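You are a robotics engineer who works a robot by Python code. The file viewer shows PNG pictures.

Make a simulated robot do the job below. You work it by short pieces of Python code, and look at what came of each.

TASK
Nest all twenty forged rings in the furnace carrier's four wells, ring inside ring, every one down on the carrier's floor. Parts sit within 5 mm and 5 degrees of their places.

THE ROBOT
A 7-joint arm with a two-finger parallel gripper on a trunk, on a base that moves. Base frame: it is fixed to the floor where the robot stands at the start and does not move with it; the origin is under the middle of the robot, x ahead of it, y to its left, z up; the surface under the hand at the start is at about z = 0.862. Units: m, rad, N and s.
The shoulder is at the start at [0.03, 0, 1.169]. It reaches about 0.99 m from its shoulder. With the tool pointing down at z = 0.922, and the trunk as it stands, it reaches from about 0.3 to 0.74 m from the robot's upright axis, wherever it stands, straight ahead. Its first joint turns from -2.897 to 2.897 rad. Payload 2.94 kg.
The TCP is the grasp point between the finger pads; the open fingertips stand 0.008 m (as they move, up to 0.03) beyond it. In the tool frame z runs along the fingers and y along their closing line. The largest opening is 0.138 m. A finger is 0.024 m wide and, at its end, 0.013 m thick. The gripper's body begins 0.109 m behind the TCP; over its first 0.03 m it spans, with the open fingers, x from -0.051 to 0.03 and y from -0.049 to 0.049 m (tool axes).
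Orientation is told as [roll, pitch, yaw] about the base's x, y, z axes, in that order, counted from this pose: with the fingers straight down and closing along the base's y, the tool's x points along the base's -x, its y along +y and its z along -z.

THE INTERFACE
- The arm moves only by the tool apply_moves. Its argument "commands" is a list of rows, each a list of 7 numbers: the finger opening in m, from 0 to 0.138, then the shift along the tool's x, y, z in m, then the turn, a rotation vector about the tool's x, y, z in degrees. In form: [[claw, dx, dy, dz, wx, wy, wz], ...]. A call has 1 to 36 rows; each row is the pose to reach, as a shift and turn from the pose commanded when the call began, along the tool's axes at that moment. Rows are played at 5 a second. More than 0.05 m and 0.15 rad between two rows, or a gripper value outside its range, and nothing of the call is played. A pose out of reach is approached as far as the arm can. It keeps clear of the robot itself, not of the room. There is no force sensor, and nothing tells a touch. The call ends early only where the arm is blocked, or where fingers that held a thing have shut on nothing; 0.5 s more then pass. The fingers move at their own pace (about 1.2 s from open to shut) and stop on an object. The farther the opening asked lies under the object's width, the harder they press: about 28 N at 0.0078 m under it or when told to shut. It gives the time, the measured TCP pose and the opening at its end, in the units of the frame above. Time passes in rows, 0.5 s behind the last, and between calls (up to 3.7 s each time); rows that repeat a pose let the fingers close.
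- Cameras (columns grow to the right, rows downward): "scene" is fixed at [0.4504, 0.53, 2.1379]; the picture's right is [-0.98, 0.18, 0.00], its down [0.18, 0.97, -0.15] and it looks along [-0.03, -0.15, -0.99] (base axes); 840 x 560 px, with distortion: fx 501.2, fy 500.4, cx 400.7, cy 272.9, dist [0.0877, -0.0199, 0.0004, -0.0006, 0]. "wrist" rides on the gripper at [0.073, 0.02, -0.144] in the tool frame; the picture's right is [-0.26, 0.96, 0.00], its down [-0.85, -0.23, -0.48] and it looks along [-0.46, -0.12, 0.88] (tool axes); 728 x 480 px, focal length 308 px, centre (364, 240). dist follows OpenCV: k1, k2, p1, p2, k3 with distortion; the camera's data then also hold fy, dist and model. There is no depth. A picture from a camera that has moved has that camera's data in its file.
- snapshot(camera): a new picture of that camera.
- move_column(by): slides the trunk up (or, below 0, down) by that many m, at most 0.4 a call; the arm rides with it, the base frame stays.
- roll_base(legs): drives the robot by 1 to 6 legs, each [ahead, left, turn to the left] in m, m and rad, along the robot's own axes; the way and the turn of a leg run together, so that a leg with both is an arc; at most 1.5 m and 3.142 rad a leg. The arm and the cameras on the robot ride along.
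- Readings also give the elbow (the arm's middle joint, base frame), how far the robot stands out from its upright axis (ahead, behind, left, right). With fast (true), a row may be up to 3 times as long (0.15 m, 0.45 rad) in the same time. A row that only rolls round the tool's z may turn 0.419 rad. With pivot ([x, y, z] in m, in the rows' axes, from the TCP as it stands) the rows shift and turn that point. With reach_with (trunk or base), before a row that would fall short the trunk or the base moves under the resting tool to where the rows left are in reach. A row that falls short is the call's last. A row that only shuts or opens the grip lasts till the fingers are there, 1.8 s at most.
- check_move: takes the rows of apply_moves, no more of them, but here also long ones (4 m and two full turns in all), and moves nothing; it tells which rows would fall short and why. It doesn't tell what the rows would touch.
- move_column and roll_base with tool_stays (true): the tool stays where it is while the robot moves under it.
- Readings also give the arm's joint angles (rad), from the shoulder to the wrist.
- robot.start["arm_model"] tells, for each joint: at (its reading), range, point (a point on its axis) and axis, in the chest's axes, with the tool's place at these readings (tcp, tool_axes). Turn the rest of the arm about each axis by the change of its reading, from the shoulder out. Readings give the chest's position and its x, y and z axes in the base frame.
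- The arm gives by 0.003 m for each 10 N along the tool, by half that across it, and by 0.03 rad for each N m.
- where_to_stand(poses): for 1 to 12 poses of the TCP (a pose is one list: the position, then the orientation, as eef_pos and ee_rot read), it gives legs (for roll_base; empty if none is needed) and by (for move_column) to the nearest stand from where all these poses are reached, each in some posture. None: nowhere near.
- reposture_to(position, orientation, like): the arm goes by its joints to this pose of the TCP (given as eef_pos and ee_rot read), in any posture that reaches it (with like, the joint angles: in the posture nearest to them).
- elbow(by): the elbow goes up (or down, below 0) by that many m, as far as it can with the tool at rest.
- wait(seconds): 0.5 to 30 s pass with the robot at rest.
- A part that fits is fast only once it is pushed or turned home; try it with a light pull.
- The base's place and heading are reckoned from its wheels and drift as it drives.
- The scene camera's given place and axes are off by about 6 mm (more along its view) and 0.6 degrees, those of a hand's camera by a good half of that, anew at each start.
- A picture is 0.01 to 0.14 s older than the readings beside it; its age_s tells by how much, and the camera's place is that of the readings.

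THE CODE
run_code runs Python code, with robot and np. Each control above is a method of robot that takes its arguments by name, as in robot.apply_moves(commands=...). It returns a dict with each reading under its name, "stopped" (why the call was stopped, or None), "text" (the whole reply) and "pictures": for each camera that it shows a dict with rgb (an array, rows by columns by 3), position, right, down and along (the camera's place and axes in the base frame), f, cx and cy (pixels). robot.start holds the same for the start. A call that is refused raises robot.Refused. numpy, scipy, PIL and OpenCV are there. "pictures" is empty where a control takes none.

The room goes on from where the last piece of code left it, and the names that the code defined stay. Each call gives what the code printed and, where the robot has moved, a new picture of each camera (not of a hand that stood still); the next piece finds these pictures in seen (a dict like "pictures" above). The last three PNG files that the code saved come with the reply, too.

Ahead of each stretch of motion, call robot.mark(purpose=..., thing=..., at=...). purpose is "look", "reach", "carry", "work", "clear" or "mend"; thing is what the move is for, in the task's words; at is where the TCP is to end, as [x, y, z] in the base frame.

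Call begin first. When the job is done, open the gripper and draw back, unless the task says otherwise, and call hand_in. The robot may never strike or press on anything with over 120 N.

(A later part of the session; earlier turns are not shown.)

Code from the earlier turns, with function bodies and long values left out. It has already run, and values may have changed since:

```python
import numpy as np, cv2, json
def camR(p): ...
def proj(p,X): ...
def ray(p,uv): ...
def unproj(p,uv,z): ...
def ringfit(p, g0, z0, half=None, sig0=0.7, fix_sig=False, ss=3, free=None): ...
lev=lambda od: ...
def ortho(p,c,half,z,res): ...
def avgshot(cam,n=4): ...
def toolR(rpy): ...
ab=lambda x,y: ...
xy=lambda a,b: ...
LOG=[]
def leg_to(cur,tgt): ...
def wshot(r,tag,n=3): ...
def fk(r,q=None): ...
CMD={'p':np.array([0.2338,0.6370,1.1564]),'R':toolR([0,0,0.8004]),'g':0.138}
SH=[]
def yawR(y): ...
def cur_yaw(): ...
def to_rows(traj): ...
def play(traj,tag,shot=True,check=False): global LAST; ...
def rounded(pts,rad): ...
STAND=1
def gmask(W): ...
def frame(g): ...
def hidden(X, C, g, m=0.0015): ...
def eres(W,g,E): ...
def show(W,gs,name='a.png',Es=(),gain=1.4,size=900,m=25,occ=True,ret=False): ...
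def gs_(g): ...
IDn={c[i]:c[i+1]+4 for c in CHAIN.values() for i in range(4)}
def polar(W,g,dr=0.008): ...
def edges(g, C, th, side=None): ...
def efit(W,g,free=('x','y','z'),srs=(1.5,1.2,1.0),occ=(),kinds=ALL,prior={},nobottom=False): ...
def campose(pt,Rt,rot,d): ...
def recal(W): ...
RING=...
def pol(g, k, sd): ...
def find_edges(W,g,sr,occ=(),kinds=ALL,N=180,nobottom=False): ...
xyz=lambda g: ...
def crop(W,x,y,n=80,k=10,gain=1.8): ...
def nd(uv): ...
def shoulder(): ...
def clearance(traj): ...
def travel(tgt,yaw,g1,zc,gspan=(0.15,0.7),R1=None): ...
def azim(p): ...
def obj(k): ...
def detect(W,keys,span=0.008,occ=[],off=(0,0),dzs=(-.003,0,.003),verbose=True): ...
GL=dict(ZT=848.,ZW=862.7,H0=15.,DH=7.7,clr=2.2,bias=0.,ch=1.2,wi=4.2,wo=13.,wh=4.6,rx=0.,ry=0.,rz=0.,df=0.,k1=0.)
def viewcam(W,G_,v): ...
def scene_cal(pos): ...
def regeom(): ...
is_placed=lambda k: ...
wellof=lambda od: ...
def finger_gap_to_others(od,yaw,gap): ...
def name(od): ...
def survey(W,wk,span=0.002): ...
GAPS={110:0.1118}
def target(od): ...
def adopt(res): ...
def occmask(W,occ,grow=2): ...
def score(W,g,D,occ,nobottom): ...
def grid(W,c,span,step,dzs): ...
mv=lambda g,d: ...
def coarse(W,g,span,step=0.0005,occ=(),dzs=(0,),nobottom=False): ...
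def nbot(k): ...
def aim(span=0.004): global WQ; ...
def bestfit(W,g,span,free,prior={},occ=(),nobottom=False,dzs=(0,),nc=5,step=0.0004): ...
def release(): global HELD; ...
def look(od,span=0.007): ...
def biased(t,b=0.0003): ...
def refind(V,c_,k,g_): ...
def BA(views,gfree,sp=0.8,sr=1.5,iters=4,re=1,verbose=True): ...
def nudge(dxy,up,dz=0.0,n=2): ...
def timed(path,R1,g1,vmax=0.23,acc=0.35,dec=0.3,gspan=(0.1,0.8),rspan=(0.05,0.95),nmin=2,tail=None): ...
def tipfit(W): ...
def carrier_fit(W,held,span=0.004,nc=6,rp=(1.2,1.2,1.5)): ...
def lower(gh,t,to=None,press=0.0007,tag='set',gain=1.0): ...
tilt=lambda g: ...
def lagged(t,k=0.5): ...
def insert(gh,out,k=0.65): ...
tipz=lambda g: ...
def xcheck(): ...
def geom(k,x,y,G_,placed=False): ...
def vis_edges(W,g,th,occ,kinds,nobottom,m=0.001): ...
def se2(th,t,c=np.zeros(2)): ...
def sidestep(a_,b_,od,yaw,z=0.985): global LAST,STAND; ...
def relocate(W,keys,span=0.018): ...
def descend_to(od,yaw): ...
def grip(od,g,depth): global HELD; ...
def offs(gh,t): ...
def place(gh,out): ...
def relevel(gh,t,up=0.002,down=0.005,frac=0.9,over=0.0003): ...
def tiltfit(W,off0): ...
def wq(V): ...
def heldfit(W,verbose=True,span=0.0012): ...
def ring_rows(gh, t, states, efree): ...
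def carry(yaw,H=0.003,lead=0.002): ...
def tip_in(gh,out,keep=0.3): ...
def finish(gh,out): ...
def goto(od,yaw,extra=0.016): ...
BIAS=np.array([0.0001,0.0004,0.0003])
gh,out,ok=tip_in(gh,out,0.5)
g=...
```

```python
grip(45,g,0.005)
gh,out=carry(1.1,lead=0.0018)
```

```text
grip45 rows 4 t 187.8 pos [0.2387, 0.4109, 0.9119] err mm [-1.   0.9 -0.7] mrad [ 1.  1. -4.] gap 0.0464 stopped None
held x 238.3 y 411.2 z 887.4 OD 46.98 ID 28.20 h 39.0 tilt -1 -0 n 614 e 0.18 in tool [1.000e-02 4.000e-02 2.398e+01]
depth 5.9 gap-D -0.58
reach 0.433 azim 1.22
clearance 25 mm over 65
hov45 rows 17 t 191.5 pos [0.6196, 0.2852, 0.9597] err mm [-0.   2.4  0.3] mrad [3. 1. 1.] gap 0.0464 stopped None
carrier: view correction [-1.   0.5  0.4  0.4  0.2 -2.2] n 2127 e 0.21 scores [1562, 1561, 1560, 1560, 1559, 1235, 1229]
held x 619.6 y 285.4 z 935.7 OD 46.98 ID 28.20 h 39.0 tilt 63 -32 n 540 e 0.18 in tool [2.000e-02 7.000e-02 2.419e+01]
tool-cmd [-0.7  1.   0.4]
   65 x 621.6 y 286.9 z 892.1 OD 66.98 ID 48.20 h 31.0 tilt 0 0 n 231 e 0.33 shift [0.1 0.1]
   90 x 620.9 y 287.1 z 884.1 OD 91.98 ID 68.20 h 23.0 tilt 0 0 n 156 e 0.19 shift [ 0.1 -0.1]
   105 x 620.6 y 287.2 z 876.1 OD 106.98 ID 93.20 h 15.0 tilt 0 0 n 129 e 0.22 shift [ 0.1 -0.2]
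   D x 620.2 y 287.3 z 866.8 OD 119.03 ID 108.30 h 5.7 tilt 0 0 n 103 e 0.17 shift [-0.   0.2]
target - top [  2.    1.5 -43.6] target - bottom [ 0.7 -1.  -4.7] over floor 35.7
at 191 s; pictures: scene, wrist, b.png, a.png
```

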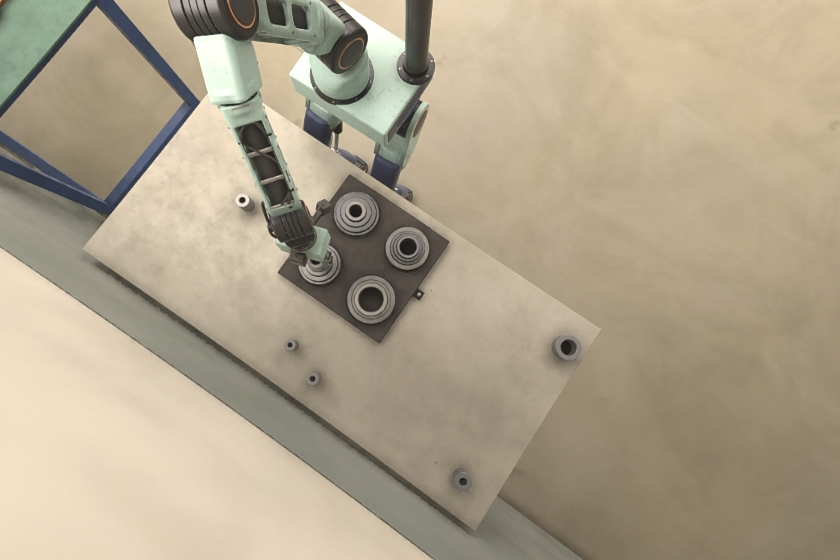

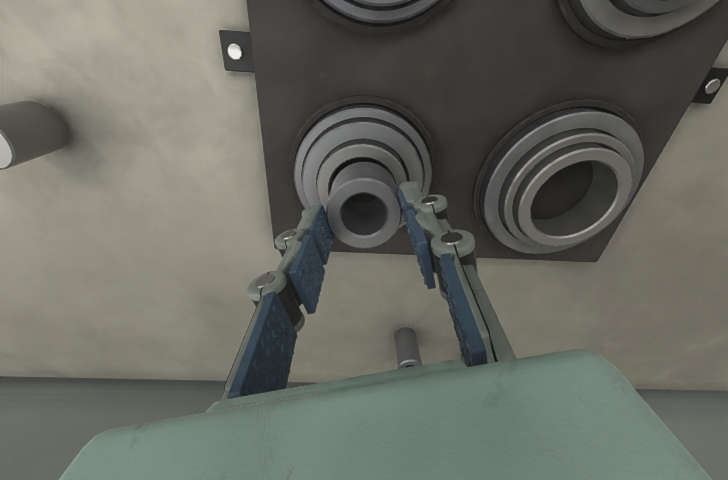

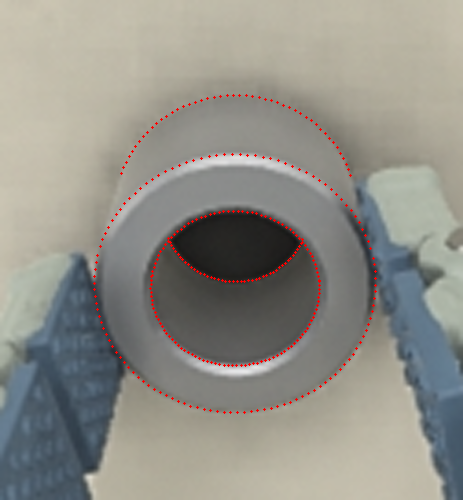

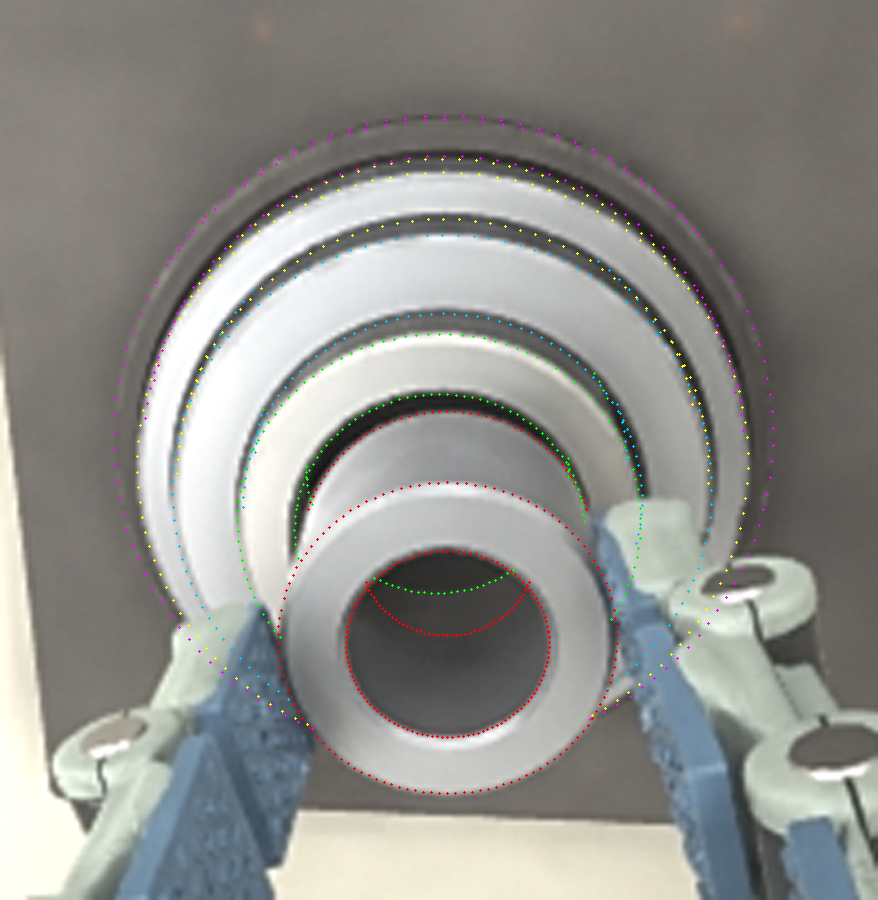

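```python
T={V['tag']:V for V in SH}
for od,tg,id0 in ((25,'pre80',11.5),(30,'pre80',13),(35,'hov75',15),(35,'stand2',15)):
    best=None
    for d_ in (-1,0,1):
        g1,E=bestfit(T[tg],dict(RING[od],Ri=(id0+d_)/2e3),0.004,('x','y','z','Ri','h'),{'z':0.002})
        q=np.sum(np.sqrt(E[:,7])*np.exp(-.5*(eres(T[tg],g1,E)/0.35)**2))
        if best is None or q>best[0]: best=(q,g1)
    print(od,gs_(best[1])); IDn[od]=best[1]['Ri']*2e3
regeom()
gh,out,ok=tip_in(gh,out,0.5)
if ok:
    release(); g=goto(25,1.1)
```

```text
25 x 721.3 y 475.6 z 895.6 OD 26.98 ID 11.11 h 47.2 tilt 0 0 n 598 e 0.16
30 x 680.7 y 565.7 z 895.7 OD 31.98 ID 13.13 h 47.4 tilt 0 0 n 352 e 0.15
35 x 781.8 y 93.7 z 896.0 OD 36.98 ID 14.88 h 47.3 tilt 0 0 n 553 e 0.17
35 x 780.7 y 93.2 z 895.8 OD 36.98 ID 15.40 h 47.2 tilt 0 0 n 529 e 0.19
now: out 0.5 depth -4.7 tilt 71
[[0.5, -0.4, -3.2], [0.4, -0.6, -6.3], [-0.4, -2.0, -6.5], [0.7, 0.1, -7.4], [1.8, 2.3, -8.5], [2.0, 2.6, -11.5]]
ent45 rows 6 t 193.1 pos [0.6222, 0.2871, 0.9476] err mm [ 0.6  1.8 -0.3] mrad [ 3. -3.  1.] gap 0.0464 stopped None
carrier: view correction [-0.5  0.3  1.  -1.1  0.4  0.4] n 2110 e 0.19 scores [1539, 1537, 1537, 1536, 1535, 1420, 1114]
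held x 621.2 y 286.0 z 923.8 OD 46.98 ID 28.20 h 39.0 tilt 12 -3 n 620 e 0.18 in tool [ 0.18  0.08 23.85]
tool-cmd [-0.3  0.7 -0.2]
   65 x 621.4 y 286.6 z 892.1 OD 66.98 ID 48.20 h 31.0 tilt 0 0 n 164 e 0.17 shift [-0.1 -0.2]
   90 x 621.0 y 287.1 z 884.1 OD 91.98 ID 68.20 h 23.0 tilt 0 0 n 147 e 0.19 shift [ 0.2 -0.1]
   105 x 620.8 y 287.3 z 876.1 OD 106.98 ID 93.20 h 15.0 tilt 0 0 n 121 e 0.20 shift [ 0.3 -0.1]
   D x 620.3 y 287.3 z 866.8 OD 119.03 ID 108.30 h 5.7 tilt 0 0 n 98 e 0.03 shift [0.  0.2]
target - top [  0.2   0.6 -31.8] target - bottom [0.1 0.1 7.3] over floor 23.8
entered 7.3 tilt 12
set45 rows 4 t 194.1 pos [0.6218, 0.2856, 0.9243] err mm [ 0.1 -0.   0.7] mrad [ 4.  0. -1.] gap 0.0464 stopped None
carrier: view correction [-0.1  0.8  1.1 -2.  -0.6  1.7] n 2279 e 0.19 scores [1626, 1623, 1618, 1617, 1574, 1433, 1279]
held x 621.4 y 286.5 z 899.9 OD 46.98 ID 28.20 h 39.0 tilt 7 -4 n 559 e 0.18 in tool [1.000e-02 1.000e-02 2.431e+01]
tool-cmd [-0.4  0.7  0.6]
   65 x 621.4 y 286.6 z 892.1 OD 66.98 ID 48.20 h 31.0 tilt 0 0 n 218 e 0.19 shift [-0.1 -0.2]
   90 x 621.0 y 287.1 z 884.1 OD 91.98 ID 68.20 h 23.0 tilt 0 0 n 200 e 0.19 shift [ 0.2 -0.1]
   105 x 620.8 y 287.3 z 876.1 OD 106.98 ID 93.20 h 15.0 tilt 0 0 n 167 e 0.19 shift [ 0.3 -0.2]
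   D x 620.3 y 287.3 z 866.8 OD 119.03 ID 108.30 h 5.7 tilt 0 0 n 134 e 0.17 shift [0.  0.2]
target - top [ 0.   0.1 -7.8] target - bottom [-0.1 -0.2 31.2] over floor -0.2
seated True
open45 rows 1 t 194.6 pos [0.6206, 0.2848, 0.9225] err mm [-1.1 -0.8 -1.1] mrad [ 4.  0. -1.] gap 0.061 stopped None
carrier: view correction [-1.6 -0.6  0.6 -0.7 -0.3  0.7] n 2317 e 0.19 scores [1746, 1743, 1743, 1695, 1233, 681, 679]
released x 621.4 y 286.6 z 900.0 OD 46.98 ID 28.20 h 39.0 tilt -3 2 n 552 e 0.17 dz -0.1 off well centre [ 1.2 -0.5]
reach 0.645 azim 1.17 finger room 47 mm
clearance 28 mm over 45
pre25 rows 10 t 197.2 pos [0.7217, 0.4775, 0.9425] err mm [-0.5  1.1 -1.4] mrad [ 1.  2. -2.] gap 0.0424 stopped None
ring x 724.2 y 475.9 z 896.0 OD 26.98 ID 11.11 h 47.0 tilt 0 0 n 567 e 0.18 vs model [ 2.  -0.4  0.2] vs tool [  0.2  -1.9 -46.5] cam-cmd [ 1.8  1.5 -1.3]
free x 724.4 y 476.1 z 895.2 OD 26.98 ID 11.41 h 47.3 tilt 0 0 n 568 e 0.19
at 197 s; pictures: scene, wrist, b.png, a.png
```

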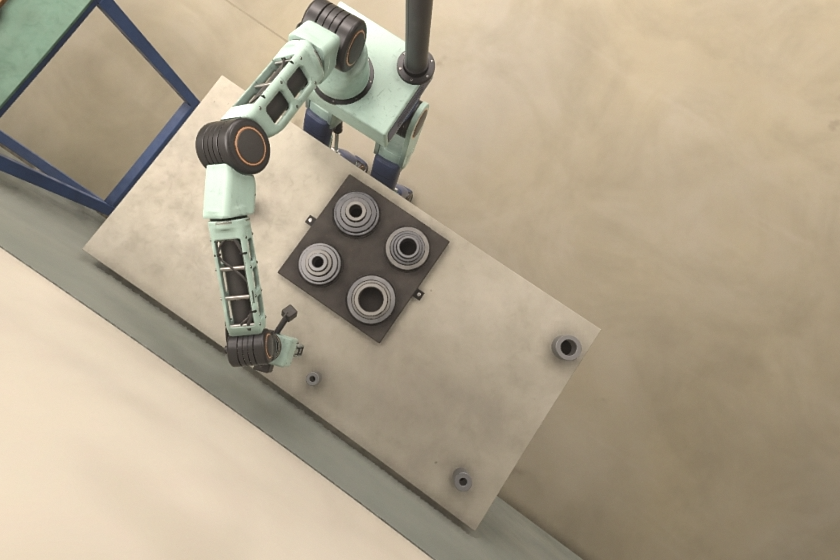

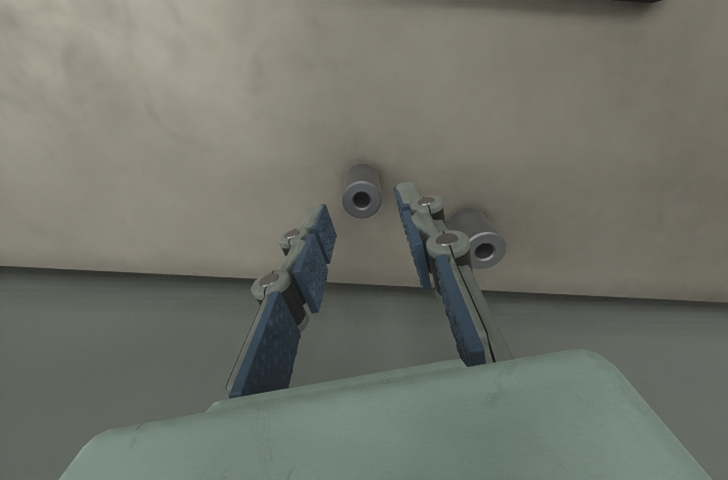

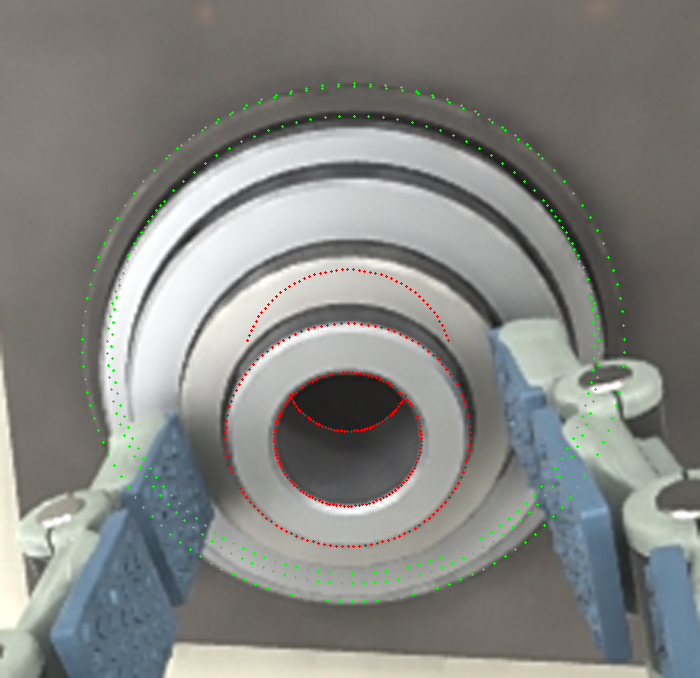

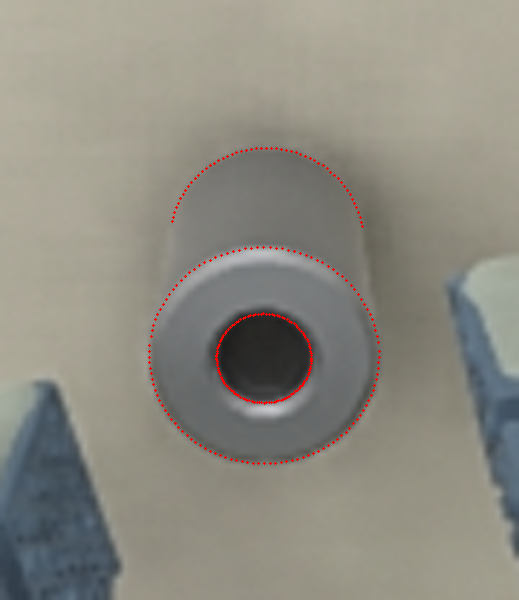

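```python
grip(25,g,0.0053)
gh,out=carry(1.1,H=0.0035,lead=0.0)
```

```text
grip25 rows 5 t 199.0 pos [0.7231, 0.4727, 0.9202] err mm [ 0.6 -2.2 -1.6] mrad [ 1.  2. -2.] gap 0.0268 stopped None
held x 724.1 y 476.0 z 895.7 OD 26.98 ID 11.11 h 47.0 tilt -1 4 n 533 e 0.18 in tool [-1.7   0.04 25.33]
depth 5.1 gap-D -0.18
reach 0.431 azim 1.22
clearance 18 mm over 45
hov25 rows 13 t 201.8 pos [0.6216, 0.285, 0.9765] err mm [1.1 0.4 0.9] mrad [ 1.  2. -2.] gap 0.0268 stopped None
carrier: view correction [-1.3 -0.2  0.8  0.6  0.4  0. ] n 2244 e 0.20 scores [1669, 1666, 1666, 1664, 1652, 1600, 1583]
held x 621.7 y 286.2 z 951.0 OD 26.98 ID 11.11 h 47.0 tilt -5 8 n 541 e 0.18 in tool [-1.690e+00  2.000e-02  2.538e+01]
tool-cmd [0.6 0.1 0.8]
   45 x 621.5 y 286.6 z 900.1 OD 46.98 ID 28.20 h 39.0 tilt 0 0 n 189 e 0.34 shift [0.1 0.1]
   65 x 621.4 y 286.6 z 892.1 OD 66.98 ID 48.20 h 31.0 tilt 0 0 n 151 e 0.19 shift [-0. -0.]
   90 x 621.0 y 287.1 z 884.1 OD 91.98 ID 68.20 h 23.0 tilt 0 0 n 112 e 0.17 shift [-0.  0.]
   105 x 620.9 y 287.2 z 876.1 OD 106.98 ID 93.20 h 15.0 tilt 0 0 n 103 e 0.23 shift [ 0.1 -0.1]
   D x 620.2 y 287.3 z 866.8 OD 119.03 ID 108.30 h 5.7 tilt 0 0 n 109 e 0.17 shift [-0.   0.2]
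target - top [ -0.2   0.4 -51. ] target - bottom [ 0.2  0.6 -4. ] over floor 43.0
at 202 s; pictures: scene, wrist, b.png, a.png
```

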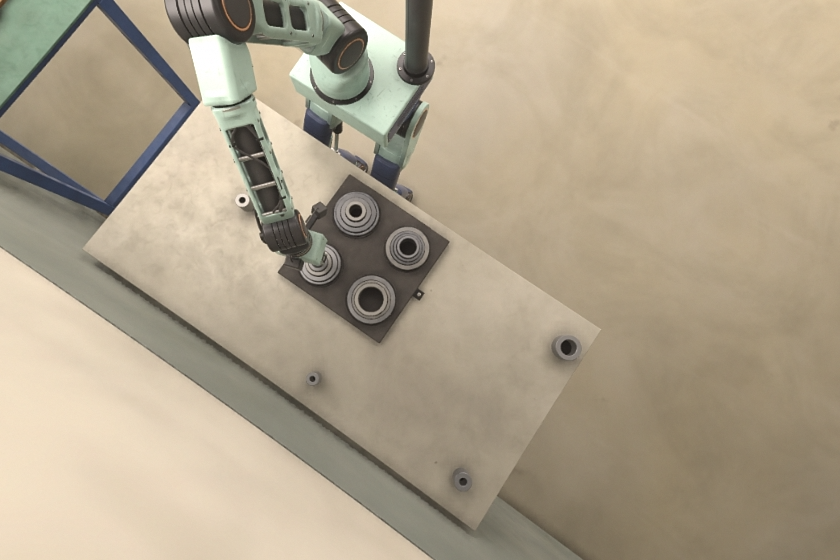

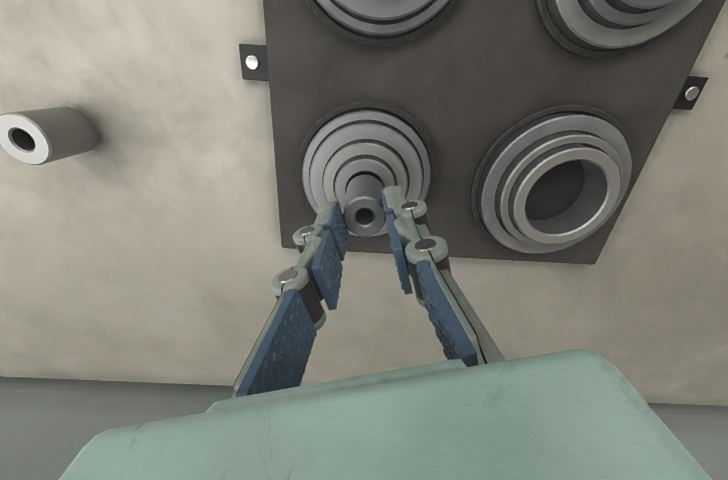

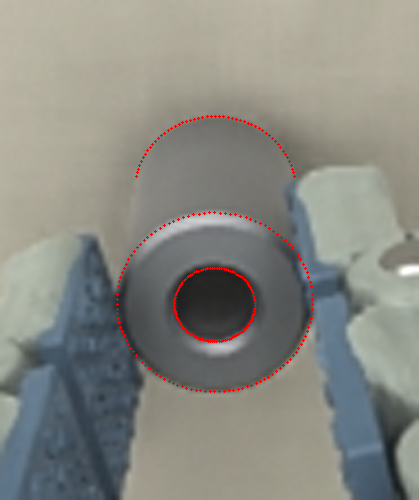

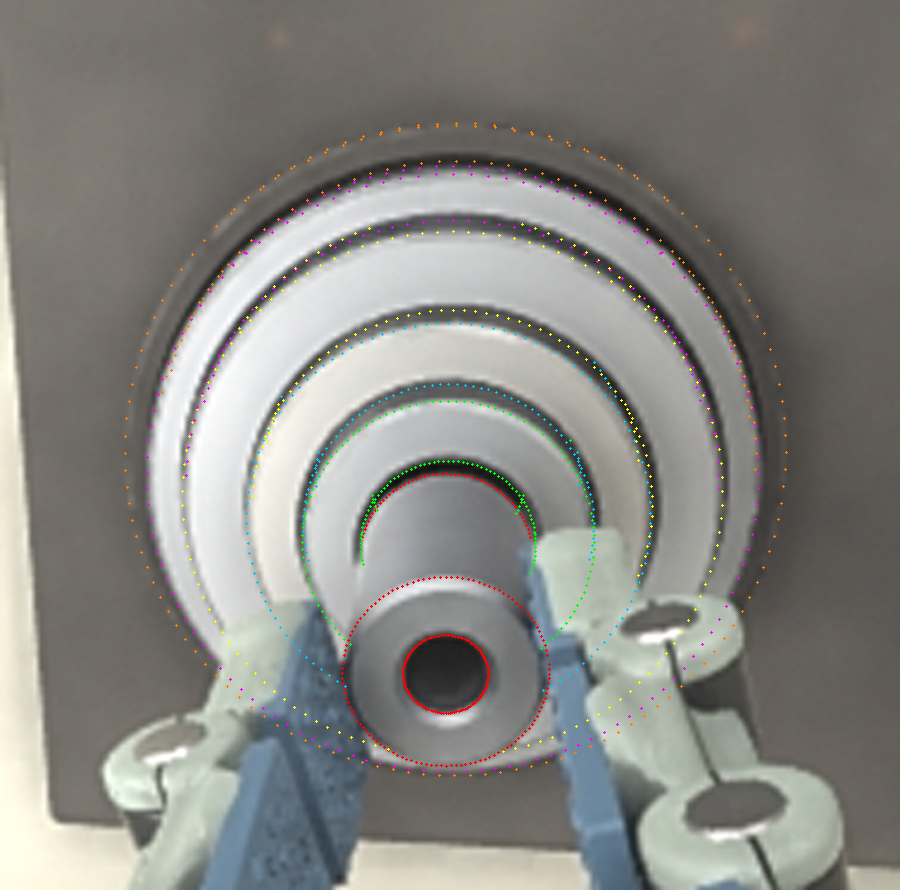

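```python
def straight_in(gh,out):
    e=(WQ['pt']-CMD['p']-BIAS)[:2]; k=0.5
    if np.linalg.norm(offs(gh,out[0]))>1.5e-3 or np.linalg.norm(e)>1.5e-3:
        gh,out=lower(gh,lagged(out[0],0.65),to=0.0005,tag='mouth'); k=0.25
    assert out[0]['e']<0.45 and np.linalg.norm(offs(gh,out[0]))<1.5e-3
    gh,out=lower(gh,biased(lagged(out[0],k),-0.0002),to=-0.0062,tag='ent')
    dep=out[0]['z']-(gh['z']-gh['h']); print('entered %.1f tilt %.0f'%(dep*1e3,tilt(gh)*1e3))
    if dep<0.0042 or tilt(gh)>0.03: print('NOT CLEAN'); return gh,out,False
    return finish(gh,out)
gh,out,ok=straight_in(gh,out)
```

```text
ent25 rows 5 t 203.2 pos [0.6206, 0.2855, 0.9648] err mm [-0.3  0.6 -0.6] mrad [ 2.  4. -2.] gap 0.0268 stopped None
carrier: view correction [-0.2  0.2  0.1  0.8  0.1  0.4] n 2330 e 0.21 scores [1729, 1720, 1720, 1719, 1719, 1718, 1717]
held x 622.3 y 286.3 z 940.0 OD 26.98 ID 11.11 h 47.0 tilt -14 4 n 547 e 0.18 in tool [-1.51  0.1  24.91]
tool-cmd [ 1.   0.1 -0.5]
   45 x 621.5 y 286.5 z 900.1 OD 46.98 ID 28.20 h 39.0 tilt 0 0 n 181 e 0.15 shift [ 0.1 -0. ]
   65 x 621.4 y 286.6 z 892.1 OD 66.98 ID 48.20 h 31.0 tilt 0 0 n 156 e 0.19 shift [-0.  -0.1]
   90 x 620.9 y 287.1 z 884.1 OD 91.98 ID 68.20 h 23.0 tilt 0 0 n 153 e 0.19 shift [-0.1 -0. ]
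   105 x 620.9 y 287.2 z 876.1 OD 106.98 ID 93.20 h 15.0 tilt 0 0 n 104 e 0.27 shift [ 0.1 -0.1]
   D x 620.3 y 287.2 z 866.8 OD 119.03 ID 108.30 h 5.7 tilt 0 0 n 107 e 0.16 shift [0.  0.2]
target - top [ -0.8   0.2 -39.9] target - bottom [-0.6  0.8  7.1] over floor 31.9
entered 7.1 tilt 15
set25 rows 5 t 204.6 pos [0.6185, 0.2845, 0.9332] err mm [-1.8 -0.8  0.2] mrad [ 2. -1. -2.] gap 0.0268 stopped None
carrier: view correction [-1.   0.3  1.  -0.2  0.7  0.3] n 2497 e 0.22 scores [1846, 1846, 1845, 1526, 1433, 1272, 617]
held x 620.4 y 286.9 z 907.8 OD 26.98 ID 11.11 h 47.0 tilt 17 -19 n 517 e 0.20 in tool [-1.830e+00 -1.000e-02  2.568e+01]
tool-cmd [-0.7 -0.   0.5]
   45 x 621.1 y 286.7 z 900.1 OD 46.98 ID 28.20 h 39.0 tilt 0 0 n 191 e 0.16 shift [-0.3  0.2]
   65 x 621.4 y 286.6 z 892.1 OD 66.98 ID 48.20 h 31.0 tilt 0 0 n 203 e 0.19 shift [ 0.  -0.1]
   90 x 621.0 y 287.1 z 884.1 OD 91.98 ID 68.20 h 23.0 tilt 0 0 n 193 e 0.19 shift [ 0.  -0.1]
   105 x 620.8 y 287.2 z 876.1 OD 106.98 ID 93.20 h 15.0 tilt 0 0 n 163 e 0.20 shift [ 0.  -0.1]
   D x 620.3 y 287.2 z 866.8 OD 119.03 ID 108.30 h 5.7 tilt 0 0 n 136 e 0.17 shift [0.1 0.2]
target - top [ 0.7 -0.1 -7.7] target - bottom [-0.2 -0.9 39.3] over floor -0.2
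seated True
at 205 s; pictures: scene, wrist, a.png
```

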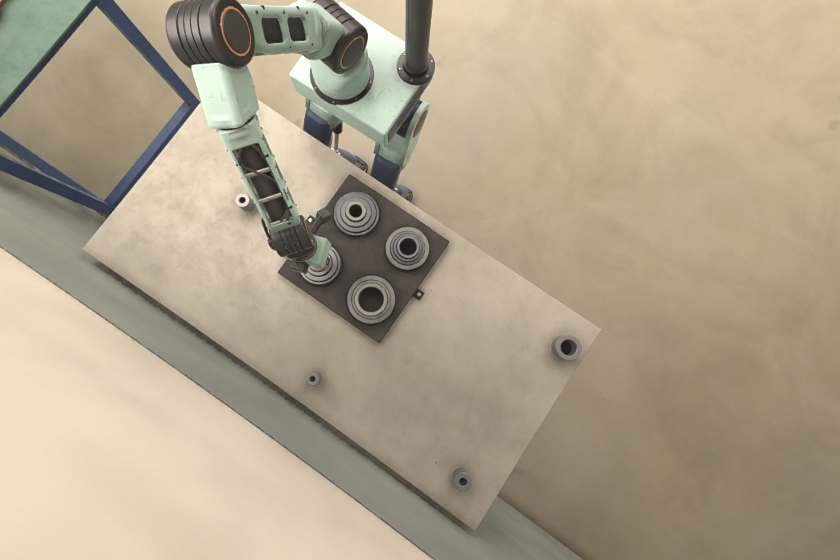

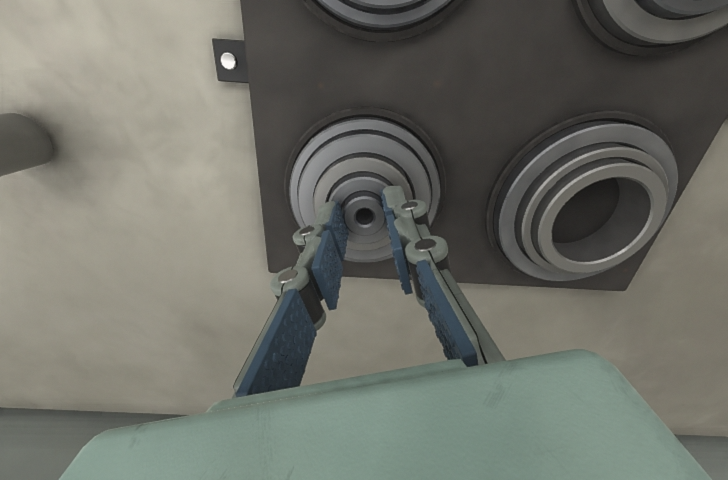

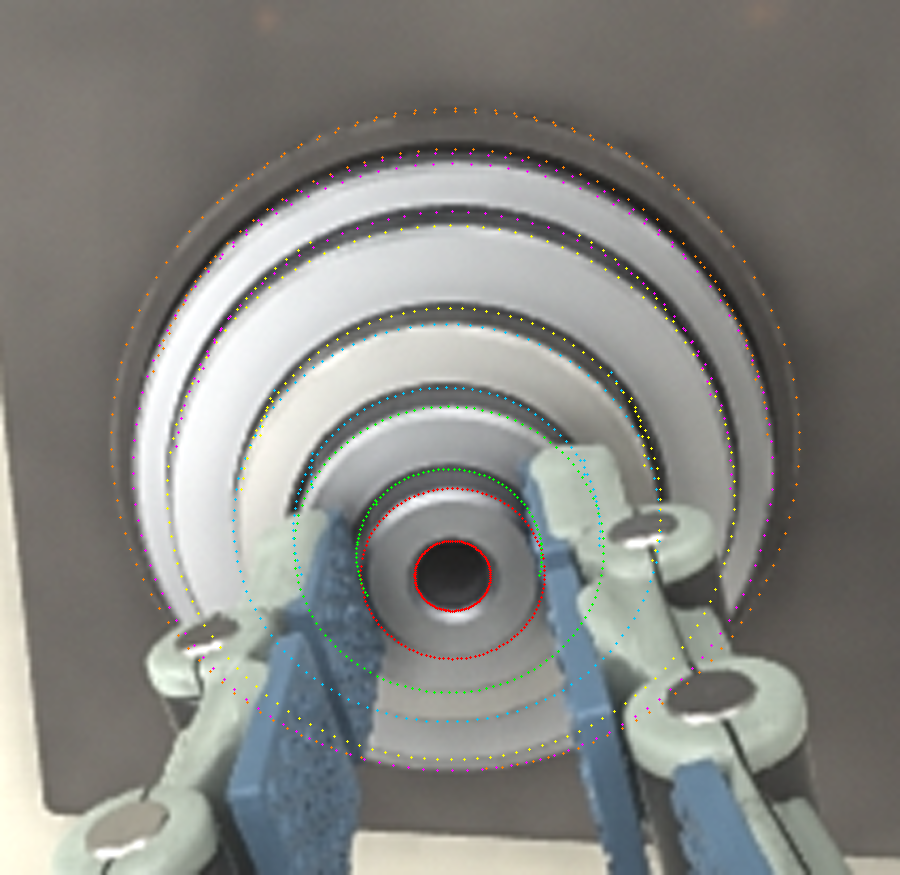

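```python
release()
sh=xy(0.219+0.033,0.085); print({k:round(float(np.linalg.norm(xyz(obj(k))[:2]-sh)),3) for k in [60,35,40,30,'A','B','C']})
sidestep(0.219,0.085,60,1.25,z=1.0)
```

```text
open25 rows 1 t 205.1 pos [0.6184, 0.2846, 0.9332] err mm [-1.9 -0.7  0.2] mrad [ 2. -1. -2.] gap 0.0409 stopped None
carrier: view correction [-1.1  0.2  1.1 -0.2  0.1  0.4] n 2556 e 0.19 scores [1938, 1938, 1936, 1916, 1721, 1602, 1390]
released x 620.3 y 286.7 z 908.2 OD 26.98 ID 11.11 h 47.0 tilt -14 2 n 505 e 0.19 dz 0.1 off well centre [ 0.  -0.3]
{60: 0.378, 35: 0.679, 40: 0.677, 30: 0.652, 'A': 0.423, 'B': 0.393, 'C': 0.281}
(np.float64(0.02485245924581747), 25)
lift rows 10 t 207.4 pos [0.408, 0.2541, 1.0002] err mm [-1.6  0.8  0.2] mrad [ 5.  3. -6.] gap 0.0774 stopped None
time_s: 212.4
eef_pos: [0.0523, 0.6168, 1.0004]
ee_rot: [0.006, -0.004, 1.244]
finger_gap: 0.0774
joint angles: [-0.105, 0.375, 0.948, 2.175, -0.431, 0.784, 0.888]
elbow: [0.1853, 0.3795, 1.4959]
trunk travel left (down, up): [-0.389, 0.064]
robot x, y, heading: [0.0948, 0.2198, 0.803]
stands out: [0.307, 0.283, 0.363, 0.283]
chest position: [0.0943, 0.2226, 1.1685]
chest axes: [[0.6958, 0.7182, 0.0001], [-0.7182, 0.6958, -0.0002], [-0.0002, 0.0001, 1.0]] (0.22245579336128782, 0.08838834764831843)
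cam-cmd [-1.   1.8  0.1] eef-cmd [-3.4  1.1  0.4] fk-cmd [-2.8  1.2 -0.4]
at 212 s; pictures: scene, wrist, b.png
```

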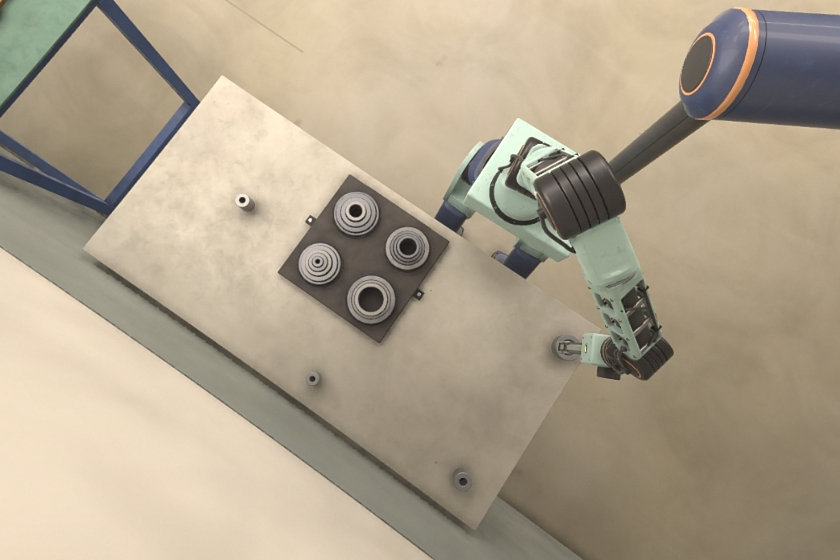

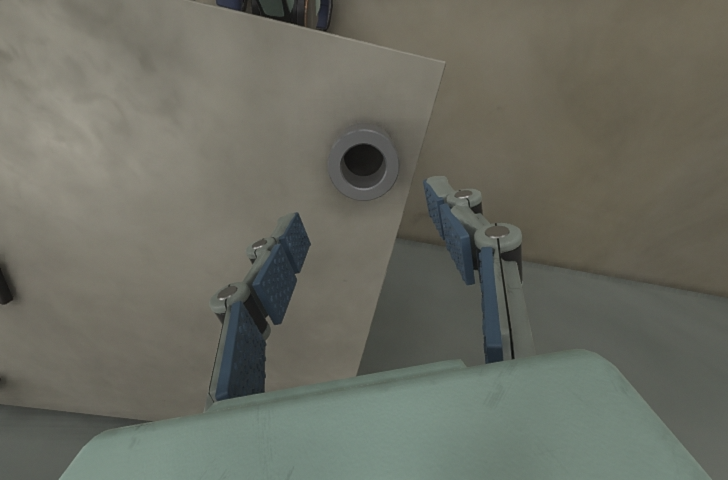

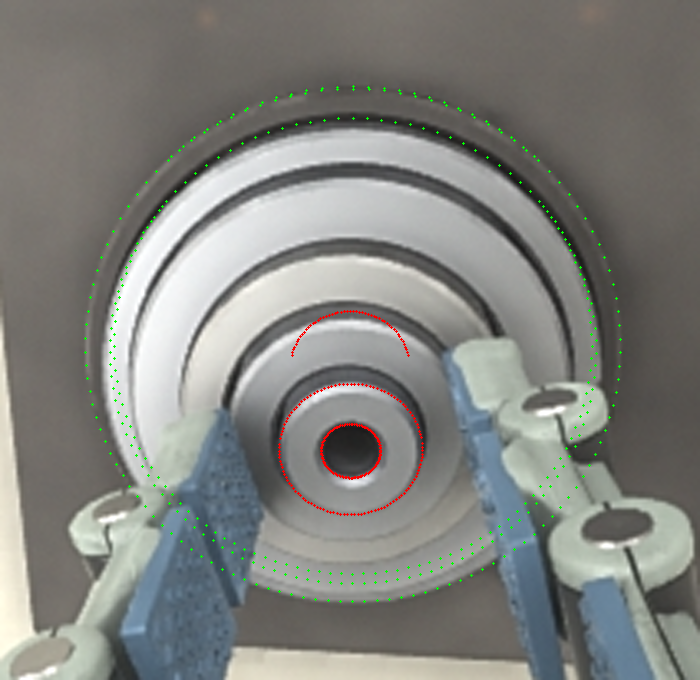

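```python
V=SH[-2]; recal(V); e0=(V['pt']+fk(V['r'])[0]+V['r']['eef_pos'])/3-V['cmd']['p']; V=SH[-1]; e1=(V['pt']+fk(V['r'])[0]+V['r']['eef_pos'])/3-V['cmd']['p']; print(e0,e1)
CMD['p']=CMD['p']+(e1-e0)*[1,1,0]
g1,E=bestfit(SH[-1],RING[60],0.015,('x','y'),step=0.0006,nc=8); d=(xyz(g1)-xyz(RING[60]))[:2]; print(gs_(g1),d)
assert g1['e']<0.45
se2(0.0,d)
g=descend_to(60,1.25)
grip(60,g,0.0048)
_aim=aim
aim=lambda span=0.008:_aim(span)
gh,out=carry(0.6,H=0.0035)
aim=_aim
```

```text
[-0.00111083  0.00060866  0.00072504] [-2.39609436e-03  1.34292001e-03  3.79868726e-05]
x 51.4 y 612.5 z 887.8 OD 61.98 ID 38.20 h 39.0 tilt 0 0 n 491 e 0.20 [-0.00404944  0.00163497]
pre60 rows 5 t 213.9 pos [0.0505, 0.6124, 0.9311] err mm [-0.9 -0.1  1. ] mrad [ 5.  5. -6.] gap 0.0774 stopped None
ring x 49.6 y 612.0 z 887.2 OD 61.98 ID 38.20 h 39.0 tilt 0 0 n 604 e 0.18 vs model [-1.9 -0.6 -0.6] vs tool [ -0.9  -1.2 -43.8] cam-cmd [-1.   0.7  0.9]
free x 49.6 y 612.0 z 887.3 OD 61.98 ID 38.18 h 39.5 tilt 0 0 n 606 e 0.16
grip60 rows 4 t 215.5 pos [0.05, 0.6127, 0.9106] err mm [-0.   1.3  0.2] mrad [ 5.  5. -8.] gap 0.0611 stopped None
held x 49.0 y 612.2 z 888.4 OD 61.98 ID 38.20 h 39.0 tilt -2 1 n 622 e 0.18 in tool [ 0.37 -0.   23.35]
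depth 5.2 gap-D -0.88
reach 0.421 azim 0.39
clearance 26 mm over 80
hov60 rows 19 t 219.8 pos [0.4984, 0.399, 0.955] err mm [-3.6 -3.7 -4.5] mrad [ 2.  7. -7.] gap 0.0611 stopped None
carrier: view correction [ 0.2 -1.9  1.   3.1  0.5 -4.6] n 3361 e 0.24 scores [2528, 2528, 2524, 2522, 2520, 2504, 1137]
held x 499.1 y 398.4 z 932.8 OD 61.98 ID 38.20 h 39.0 tilt 32 -44 n 613 e 0.18 in tool [ 3.100e-01 -1.000e-02  2.364e+01]
tool-cmd [-3.7 -5.1 -3.1]
   80 x 504.4 y 404.8 z 892.1 OD 81.98 ID 63.20 h 31.0 tilt 0 0 n 121 e 0.17 shift [-0.1  0.1]
   95 x 504.2 y 404.4 z 884.1 OD 96.98 ID 83.20 h 23.0 tilt 0 0 n 161 e 0.20 shift [-0.1  0.1]
   120 x 504.5 y 403.8 z 876.1 OD 121.98 ID 98.20 h 15.0 tilt 0 0 n 134 e 0.20 shift [-0.2  0.2]
   A x 504.2 y 403.3 z 866.8 OD 134.03 ID 123.30 h 5.7 tilt 0 0 n 97 e 0.18 shift [-0.1  0.1]
target - top [  5.2   6.4 -40.8] target - bottom [ 3.5  5.2 -1.8] over floor 32.8
at 220 s; pictures: scene, wrist, b.png, a.png
```

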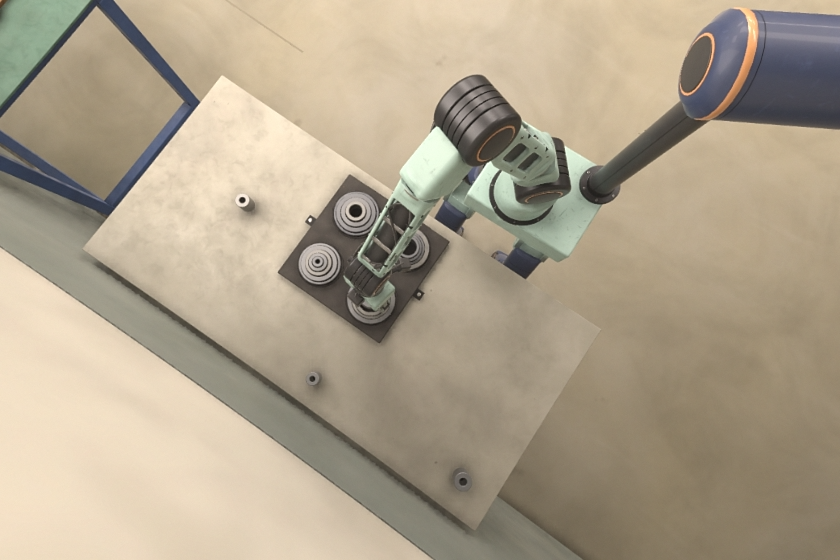

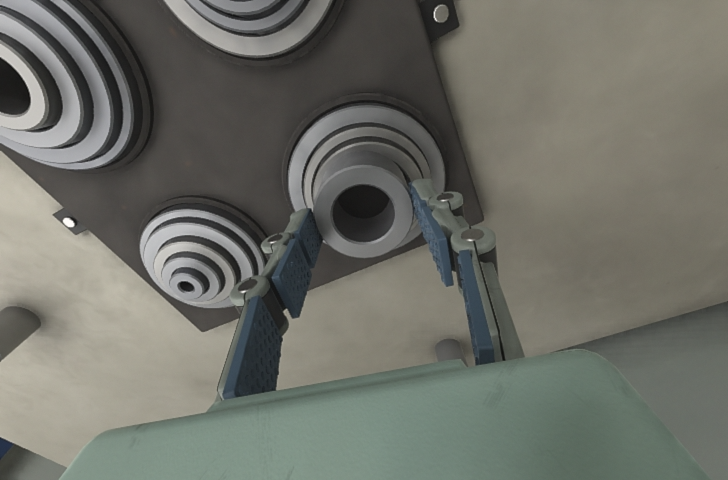

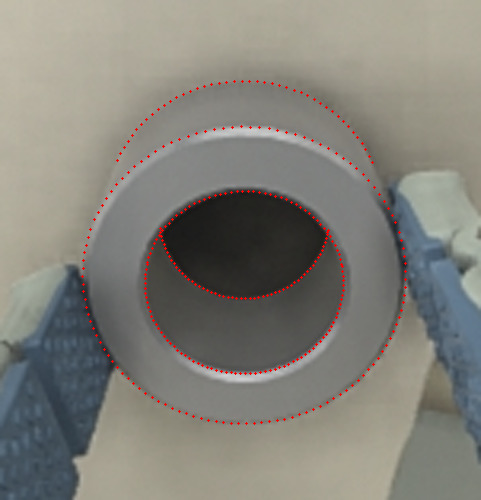

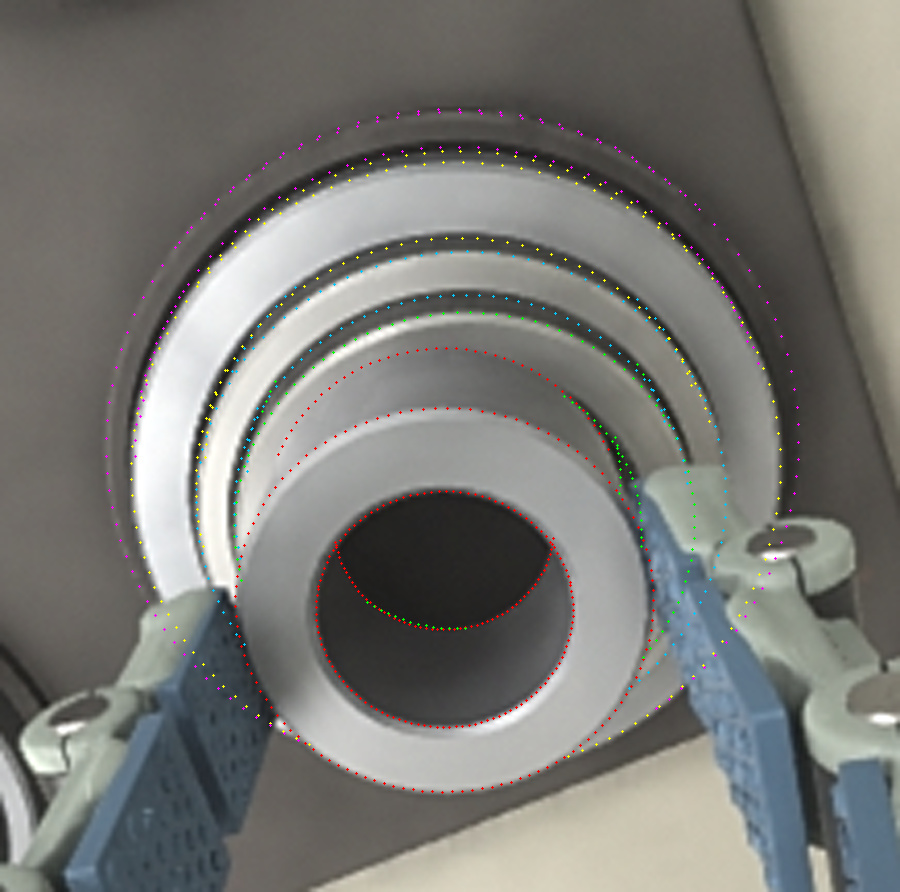

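```python
print(LAST['text'][:1800])
for tag,r,c in LOG[-6:]:
    print(tag,r['time_s'],{k:r[k] for k in r if k not in('text','stopped','time_s')},(np.array(r['eef_pos'])-c['p']).round(4))
```

```text
time_s: 219.8
eef_pos: [0.4984, 0.399, 0.955]
ee_rot: [0.005, -0.06, 0.593]
finger_gap: 0.0611
joint angles: [0.862, 0.422, 0.504, 2.138, -0.332, 0.595, 0.079]
elbow: [0.2906, 0.2508, 1.4859]
joints allow a turn about the tool's z of: [4.189, -3.84]
trunk travel left (down, up): [-0.389, 0.064]
robot x, y, heading: [0.0948, 0.2199, 0.803]
stands out: [0.454, 0.283, 0.283, 0.283]
chest position: [0.0948, 0.2227, 1.1686]
chest axes: [[0.6958, 0.7182, -0.0004], [-0.7182, 0.6958, 0.0002], [0.0004, 0.0001, 1.0]]
set25 204.6 {'eef_pos': [0.6185, 0.2845, 0.9332], 'ee_rot': [0.0, -0.002, 1.098], 'finger_gap': 0.0268, 'joint angles': [0.152, 0.597, 0.695, 2.033, -0.581, 0.714, 0.614], 'elbow': [0.6366, 0.0324, 1.4521], "joints allow a turn about the tool's z of": [3.84, -4.014], 'trunk travel left (down, up)': [-0.388, 0.065], 'robot x, y, heading': [0.4489, -0.1426, 0.806], 'stands out': [0.477, 0.283, 0.284, 0.283], 'chest position': [0.4512, -0.1397, 1.1684], 'chest axes': [[0.6956, 0.7185, 0.0], [-0.7185, 0.6956, 0.0], [0.0, 0.0001, 1.0]]} [-0.0018 -0.0008  0.0002]
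open25 205.1 {'eef_pos': [0.6184, 0.2846, 0.9332], 'ee_rot': [0.0, -0.002, 1.098], 'finger_gap': 0.0409, 'joint angles': [0.152, 0.597, 0.695, 2.033, -0.583, 0.714, 0.614], 'elbow': [0.6366, 0.0324, 1.4521], "joints allow a turn about the tool's z of": [3.84, -4.014], 'trunk travel left (down, up)': [-0.388, 0.065], 'robot x, y, heading': [0.4489, -0.1426, 0.806], 'stands out': [0.477, 0.283, 0.284, 0.283], 'chest position': [0.4513, -0.1398, 1.1684], 'chest axes': [[0.6955, 0.7185, 0.0], [-0.7185, 0.6955, 0.0001], [0.0001, 0.0, 1.0]]} [-0.0019 -0.0007  0.0002]
lift 207.4 {'eef_pos': [0.408, 0.2541, 1.0002], 'ee_rot': [0.005, -0.004, 1.244], 'finger_gap': 0.0774, 'joint angles': [-0.106, 0.374, 0.948, 2.176, -0.431, 0.784, 0.89], 'elbow': [0.5433, 0.0146, 1.5003], "joints allow a turn about the tool's z of": [2.443, -4.538], 'trunk travel left (down, up)': [-0.388, 0.065], 'robot x, y, heading': [0.4489, -0.1426, 0.806], 'stands out': [0.307, 0.283, 0.363, 0.283], 'chest position': [0.4507, -0.1398, 1.1693], 'chest axes': [[0.6955, 0.7185, 0.0001], [-0.7185, 0.6955, -0.0001], [-0.0001, 0.0, 1.0]]} [-0.0016  0.0008  0.0002]
pre60 213.9 {'eef_pos': [0.0505, 0.6124, 0.9311], 'ee_rot': [0.006, -0.003, 1.244], 'finger_gap': 0.0774, 'joint angles': [-0.278, 0.511, 0.766, 2.225, -0.618, 0.618, 1.056], 'elbow': [0.1864, 0.4316, 1.4711], "joints allow a turn about the tool's z of": [3.316, -4.538], 'trunk travel left (down, up)': [-0.389, 0.064], 'robot x, y, heading': [0.0948, 0.2199, 0.803], 'stands out': [0.303, 0.283, 0.362, 0.283], 'chest position': [0.0946, 0.2225, 1.1685], 'chest axes': [[0.6958, 0.7182, 0.0], [-0.7182, 0.6958, 0.0001], [0.0001, 0.0, 1.0]]} [-0.0009 -0.0001  0.001 ]
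grip60 215.5 {'eef_pos': [0.05, 0.6127, 0.9106], 'ee_rot': [0.006, -0.003, 1.242], 'finger_gap': 0.0611, 'joint angles': [-0.333, 0.553, 0.705, 2.231, -0.674, 0.572, 1.108], 'elbow': [0.1878, 0.4454, 1.4604], "joints allow a turn about the tool's z of": [3.316, -4.538], 'trunk travel left (down, up)': [-0.389, 0.064], 'robot x, y, heading': [0.0948, 0.2199, 0.803], 'stands out': [0.306, 0.283, 0.359, 0.283], 'chest position': [0.0947, 0.2225, 1.1685], 'chest axes': [[0.6959, 0.7182, -0.0001], [-0.7182, 0.6959, 0.0002], [0.0002, 0.0, 1.0]]} [-0.      0.0013  0.0002]
hov60 219.8 {'eef_pos': [0.4984, 0.399, 0.955], 'ee_rot': [0.005, -0.06, 0.593], 'finger_gap': 0.0611, 'joint angles': [0.862, 0.422, 0.504, 2.138, -0.332, 0.595, 0.079], 'elbow': [0.2906, 0.2508, 1.4859], "joints allow a turn about the tool's z of": [4.189, -3.84], 'trunk travel left (down, up)': [-0.389, 0.064], 'robot x, y, heading': [0.0948, 0.2199, 0.803], 'stands out': [0.454, 0.283, 0.283, 0.283], 'chest position': [0.0948, 0.2227, 1.1686], 'chest axes': [[0.6958, 0.7182, -0.0004], [-0.7182, 0.6958, 0.0002], [0.0004, 0.0001, 1.0]]} [-0.0036 -0.0037 -0.0045]
at 220 s; pictures: none, as the robot has not moved
```

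```python
r=robot.snapshot(camera='wrist')
print(r['text'][:900]); print(r.keys())
```

```text
taken
dict_keys(['stopped', 'text', 'taken', 'pictures'])
at 220 s; pictures: none, as the robot has not moved
```

```python
W=wshot(LAST,'hov60s'); W['cmd']=dict(CMD); W['stand']=STAND
print(W['position'],SH[-1]['position'])
W=recal(W); print((W['pt']-CMD['p'])*1e3,(SH[-1]['pt']-CMD['p'])*1e3)
SH.append(W)
gh,out=aim(0.006)
```

```text
[0.4197 0.3708 1.095 ] [0.41829789 0.3699788  1.09974471]
[-3.82746125 -3.14795036 -4.09063291] [-3.82746125 -3.14795036 -4.09063291]
carrier: view correction [ 0.2 -1.9  1.   3.1  0.4 -4.6] n 3363 e 0.19 scores [2536, 2536, 2536, 2532, 2524, 2507, 1137]
held x 499.1 y 398.4 z 932.8 OD 61.98 ID 38.20 h 39.0 tilt 32 -44 n 616 e 0.18 in tool [ 3.100e-01 -1.000e-02  2.364e+01]
tool-cmd [-3.7 -5.1 -3.1]
   80 x 504.4 y 404.8 z 892.1 OD 81.98 ID 63.20 h 31.0 tilt 0 0 n 121 e 0.18 shift [-0.1  0.1]
   95 x 504.2 y 404.4 z 884.1 OD 96.98 ID 83.20 h 23.0 tilt 0 0 n 162 e 0.20 shift [-0.1  0.1]
   120 x 504.5 y 403.8 z 876.1 OD 121.98 ID 98.20 h 15.0 tilt 0 0 n 133 e 0.19 shift [-0.2  0.2]
   A x 504.2 y 403.3 z 866.8 OD 134.03 ID 123.30 h 5.7 tilt 0 0 n 97 e 0.17 shift [-0.1  0.1]
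target - top [  5.2   6.4 -40.8] target - bottom [ 3.5  5.2 -1.8] over floor 32.8
at 220 s; pictures: a.png
```

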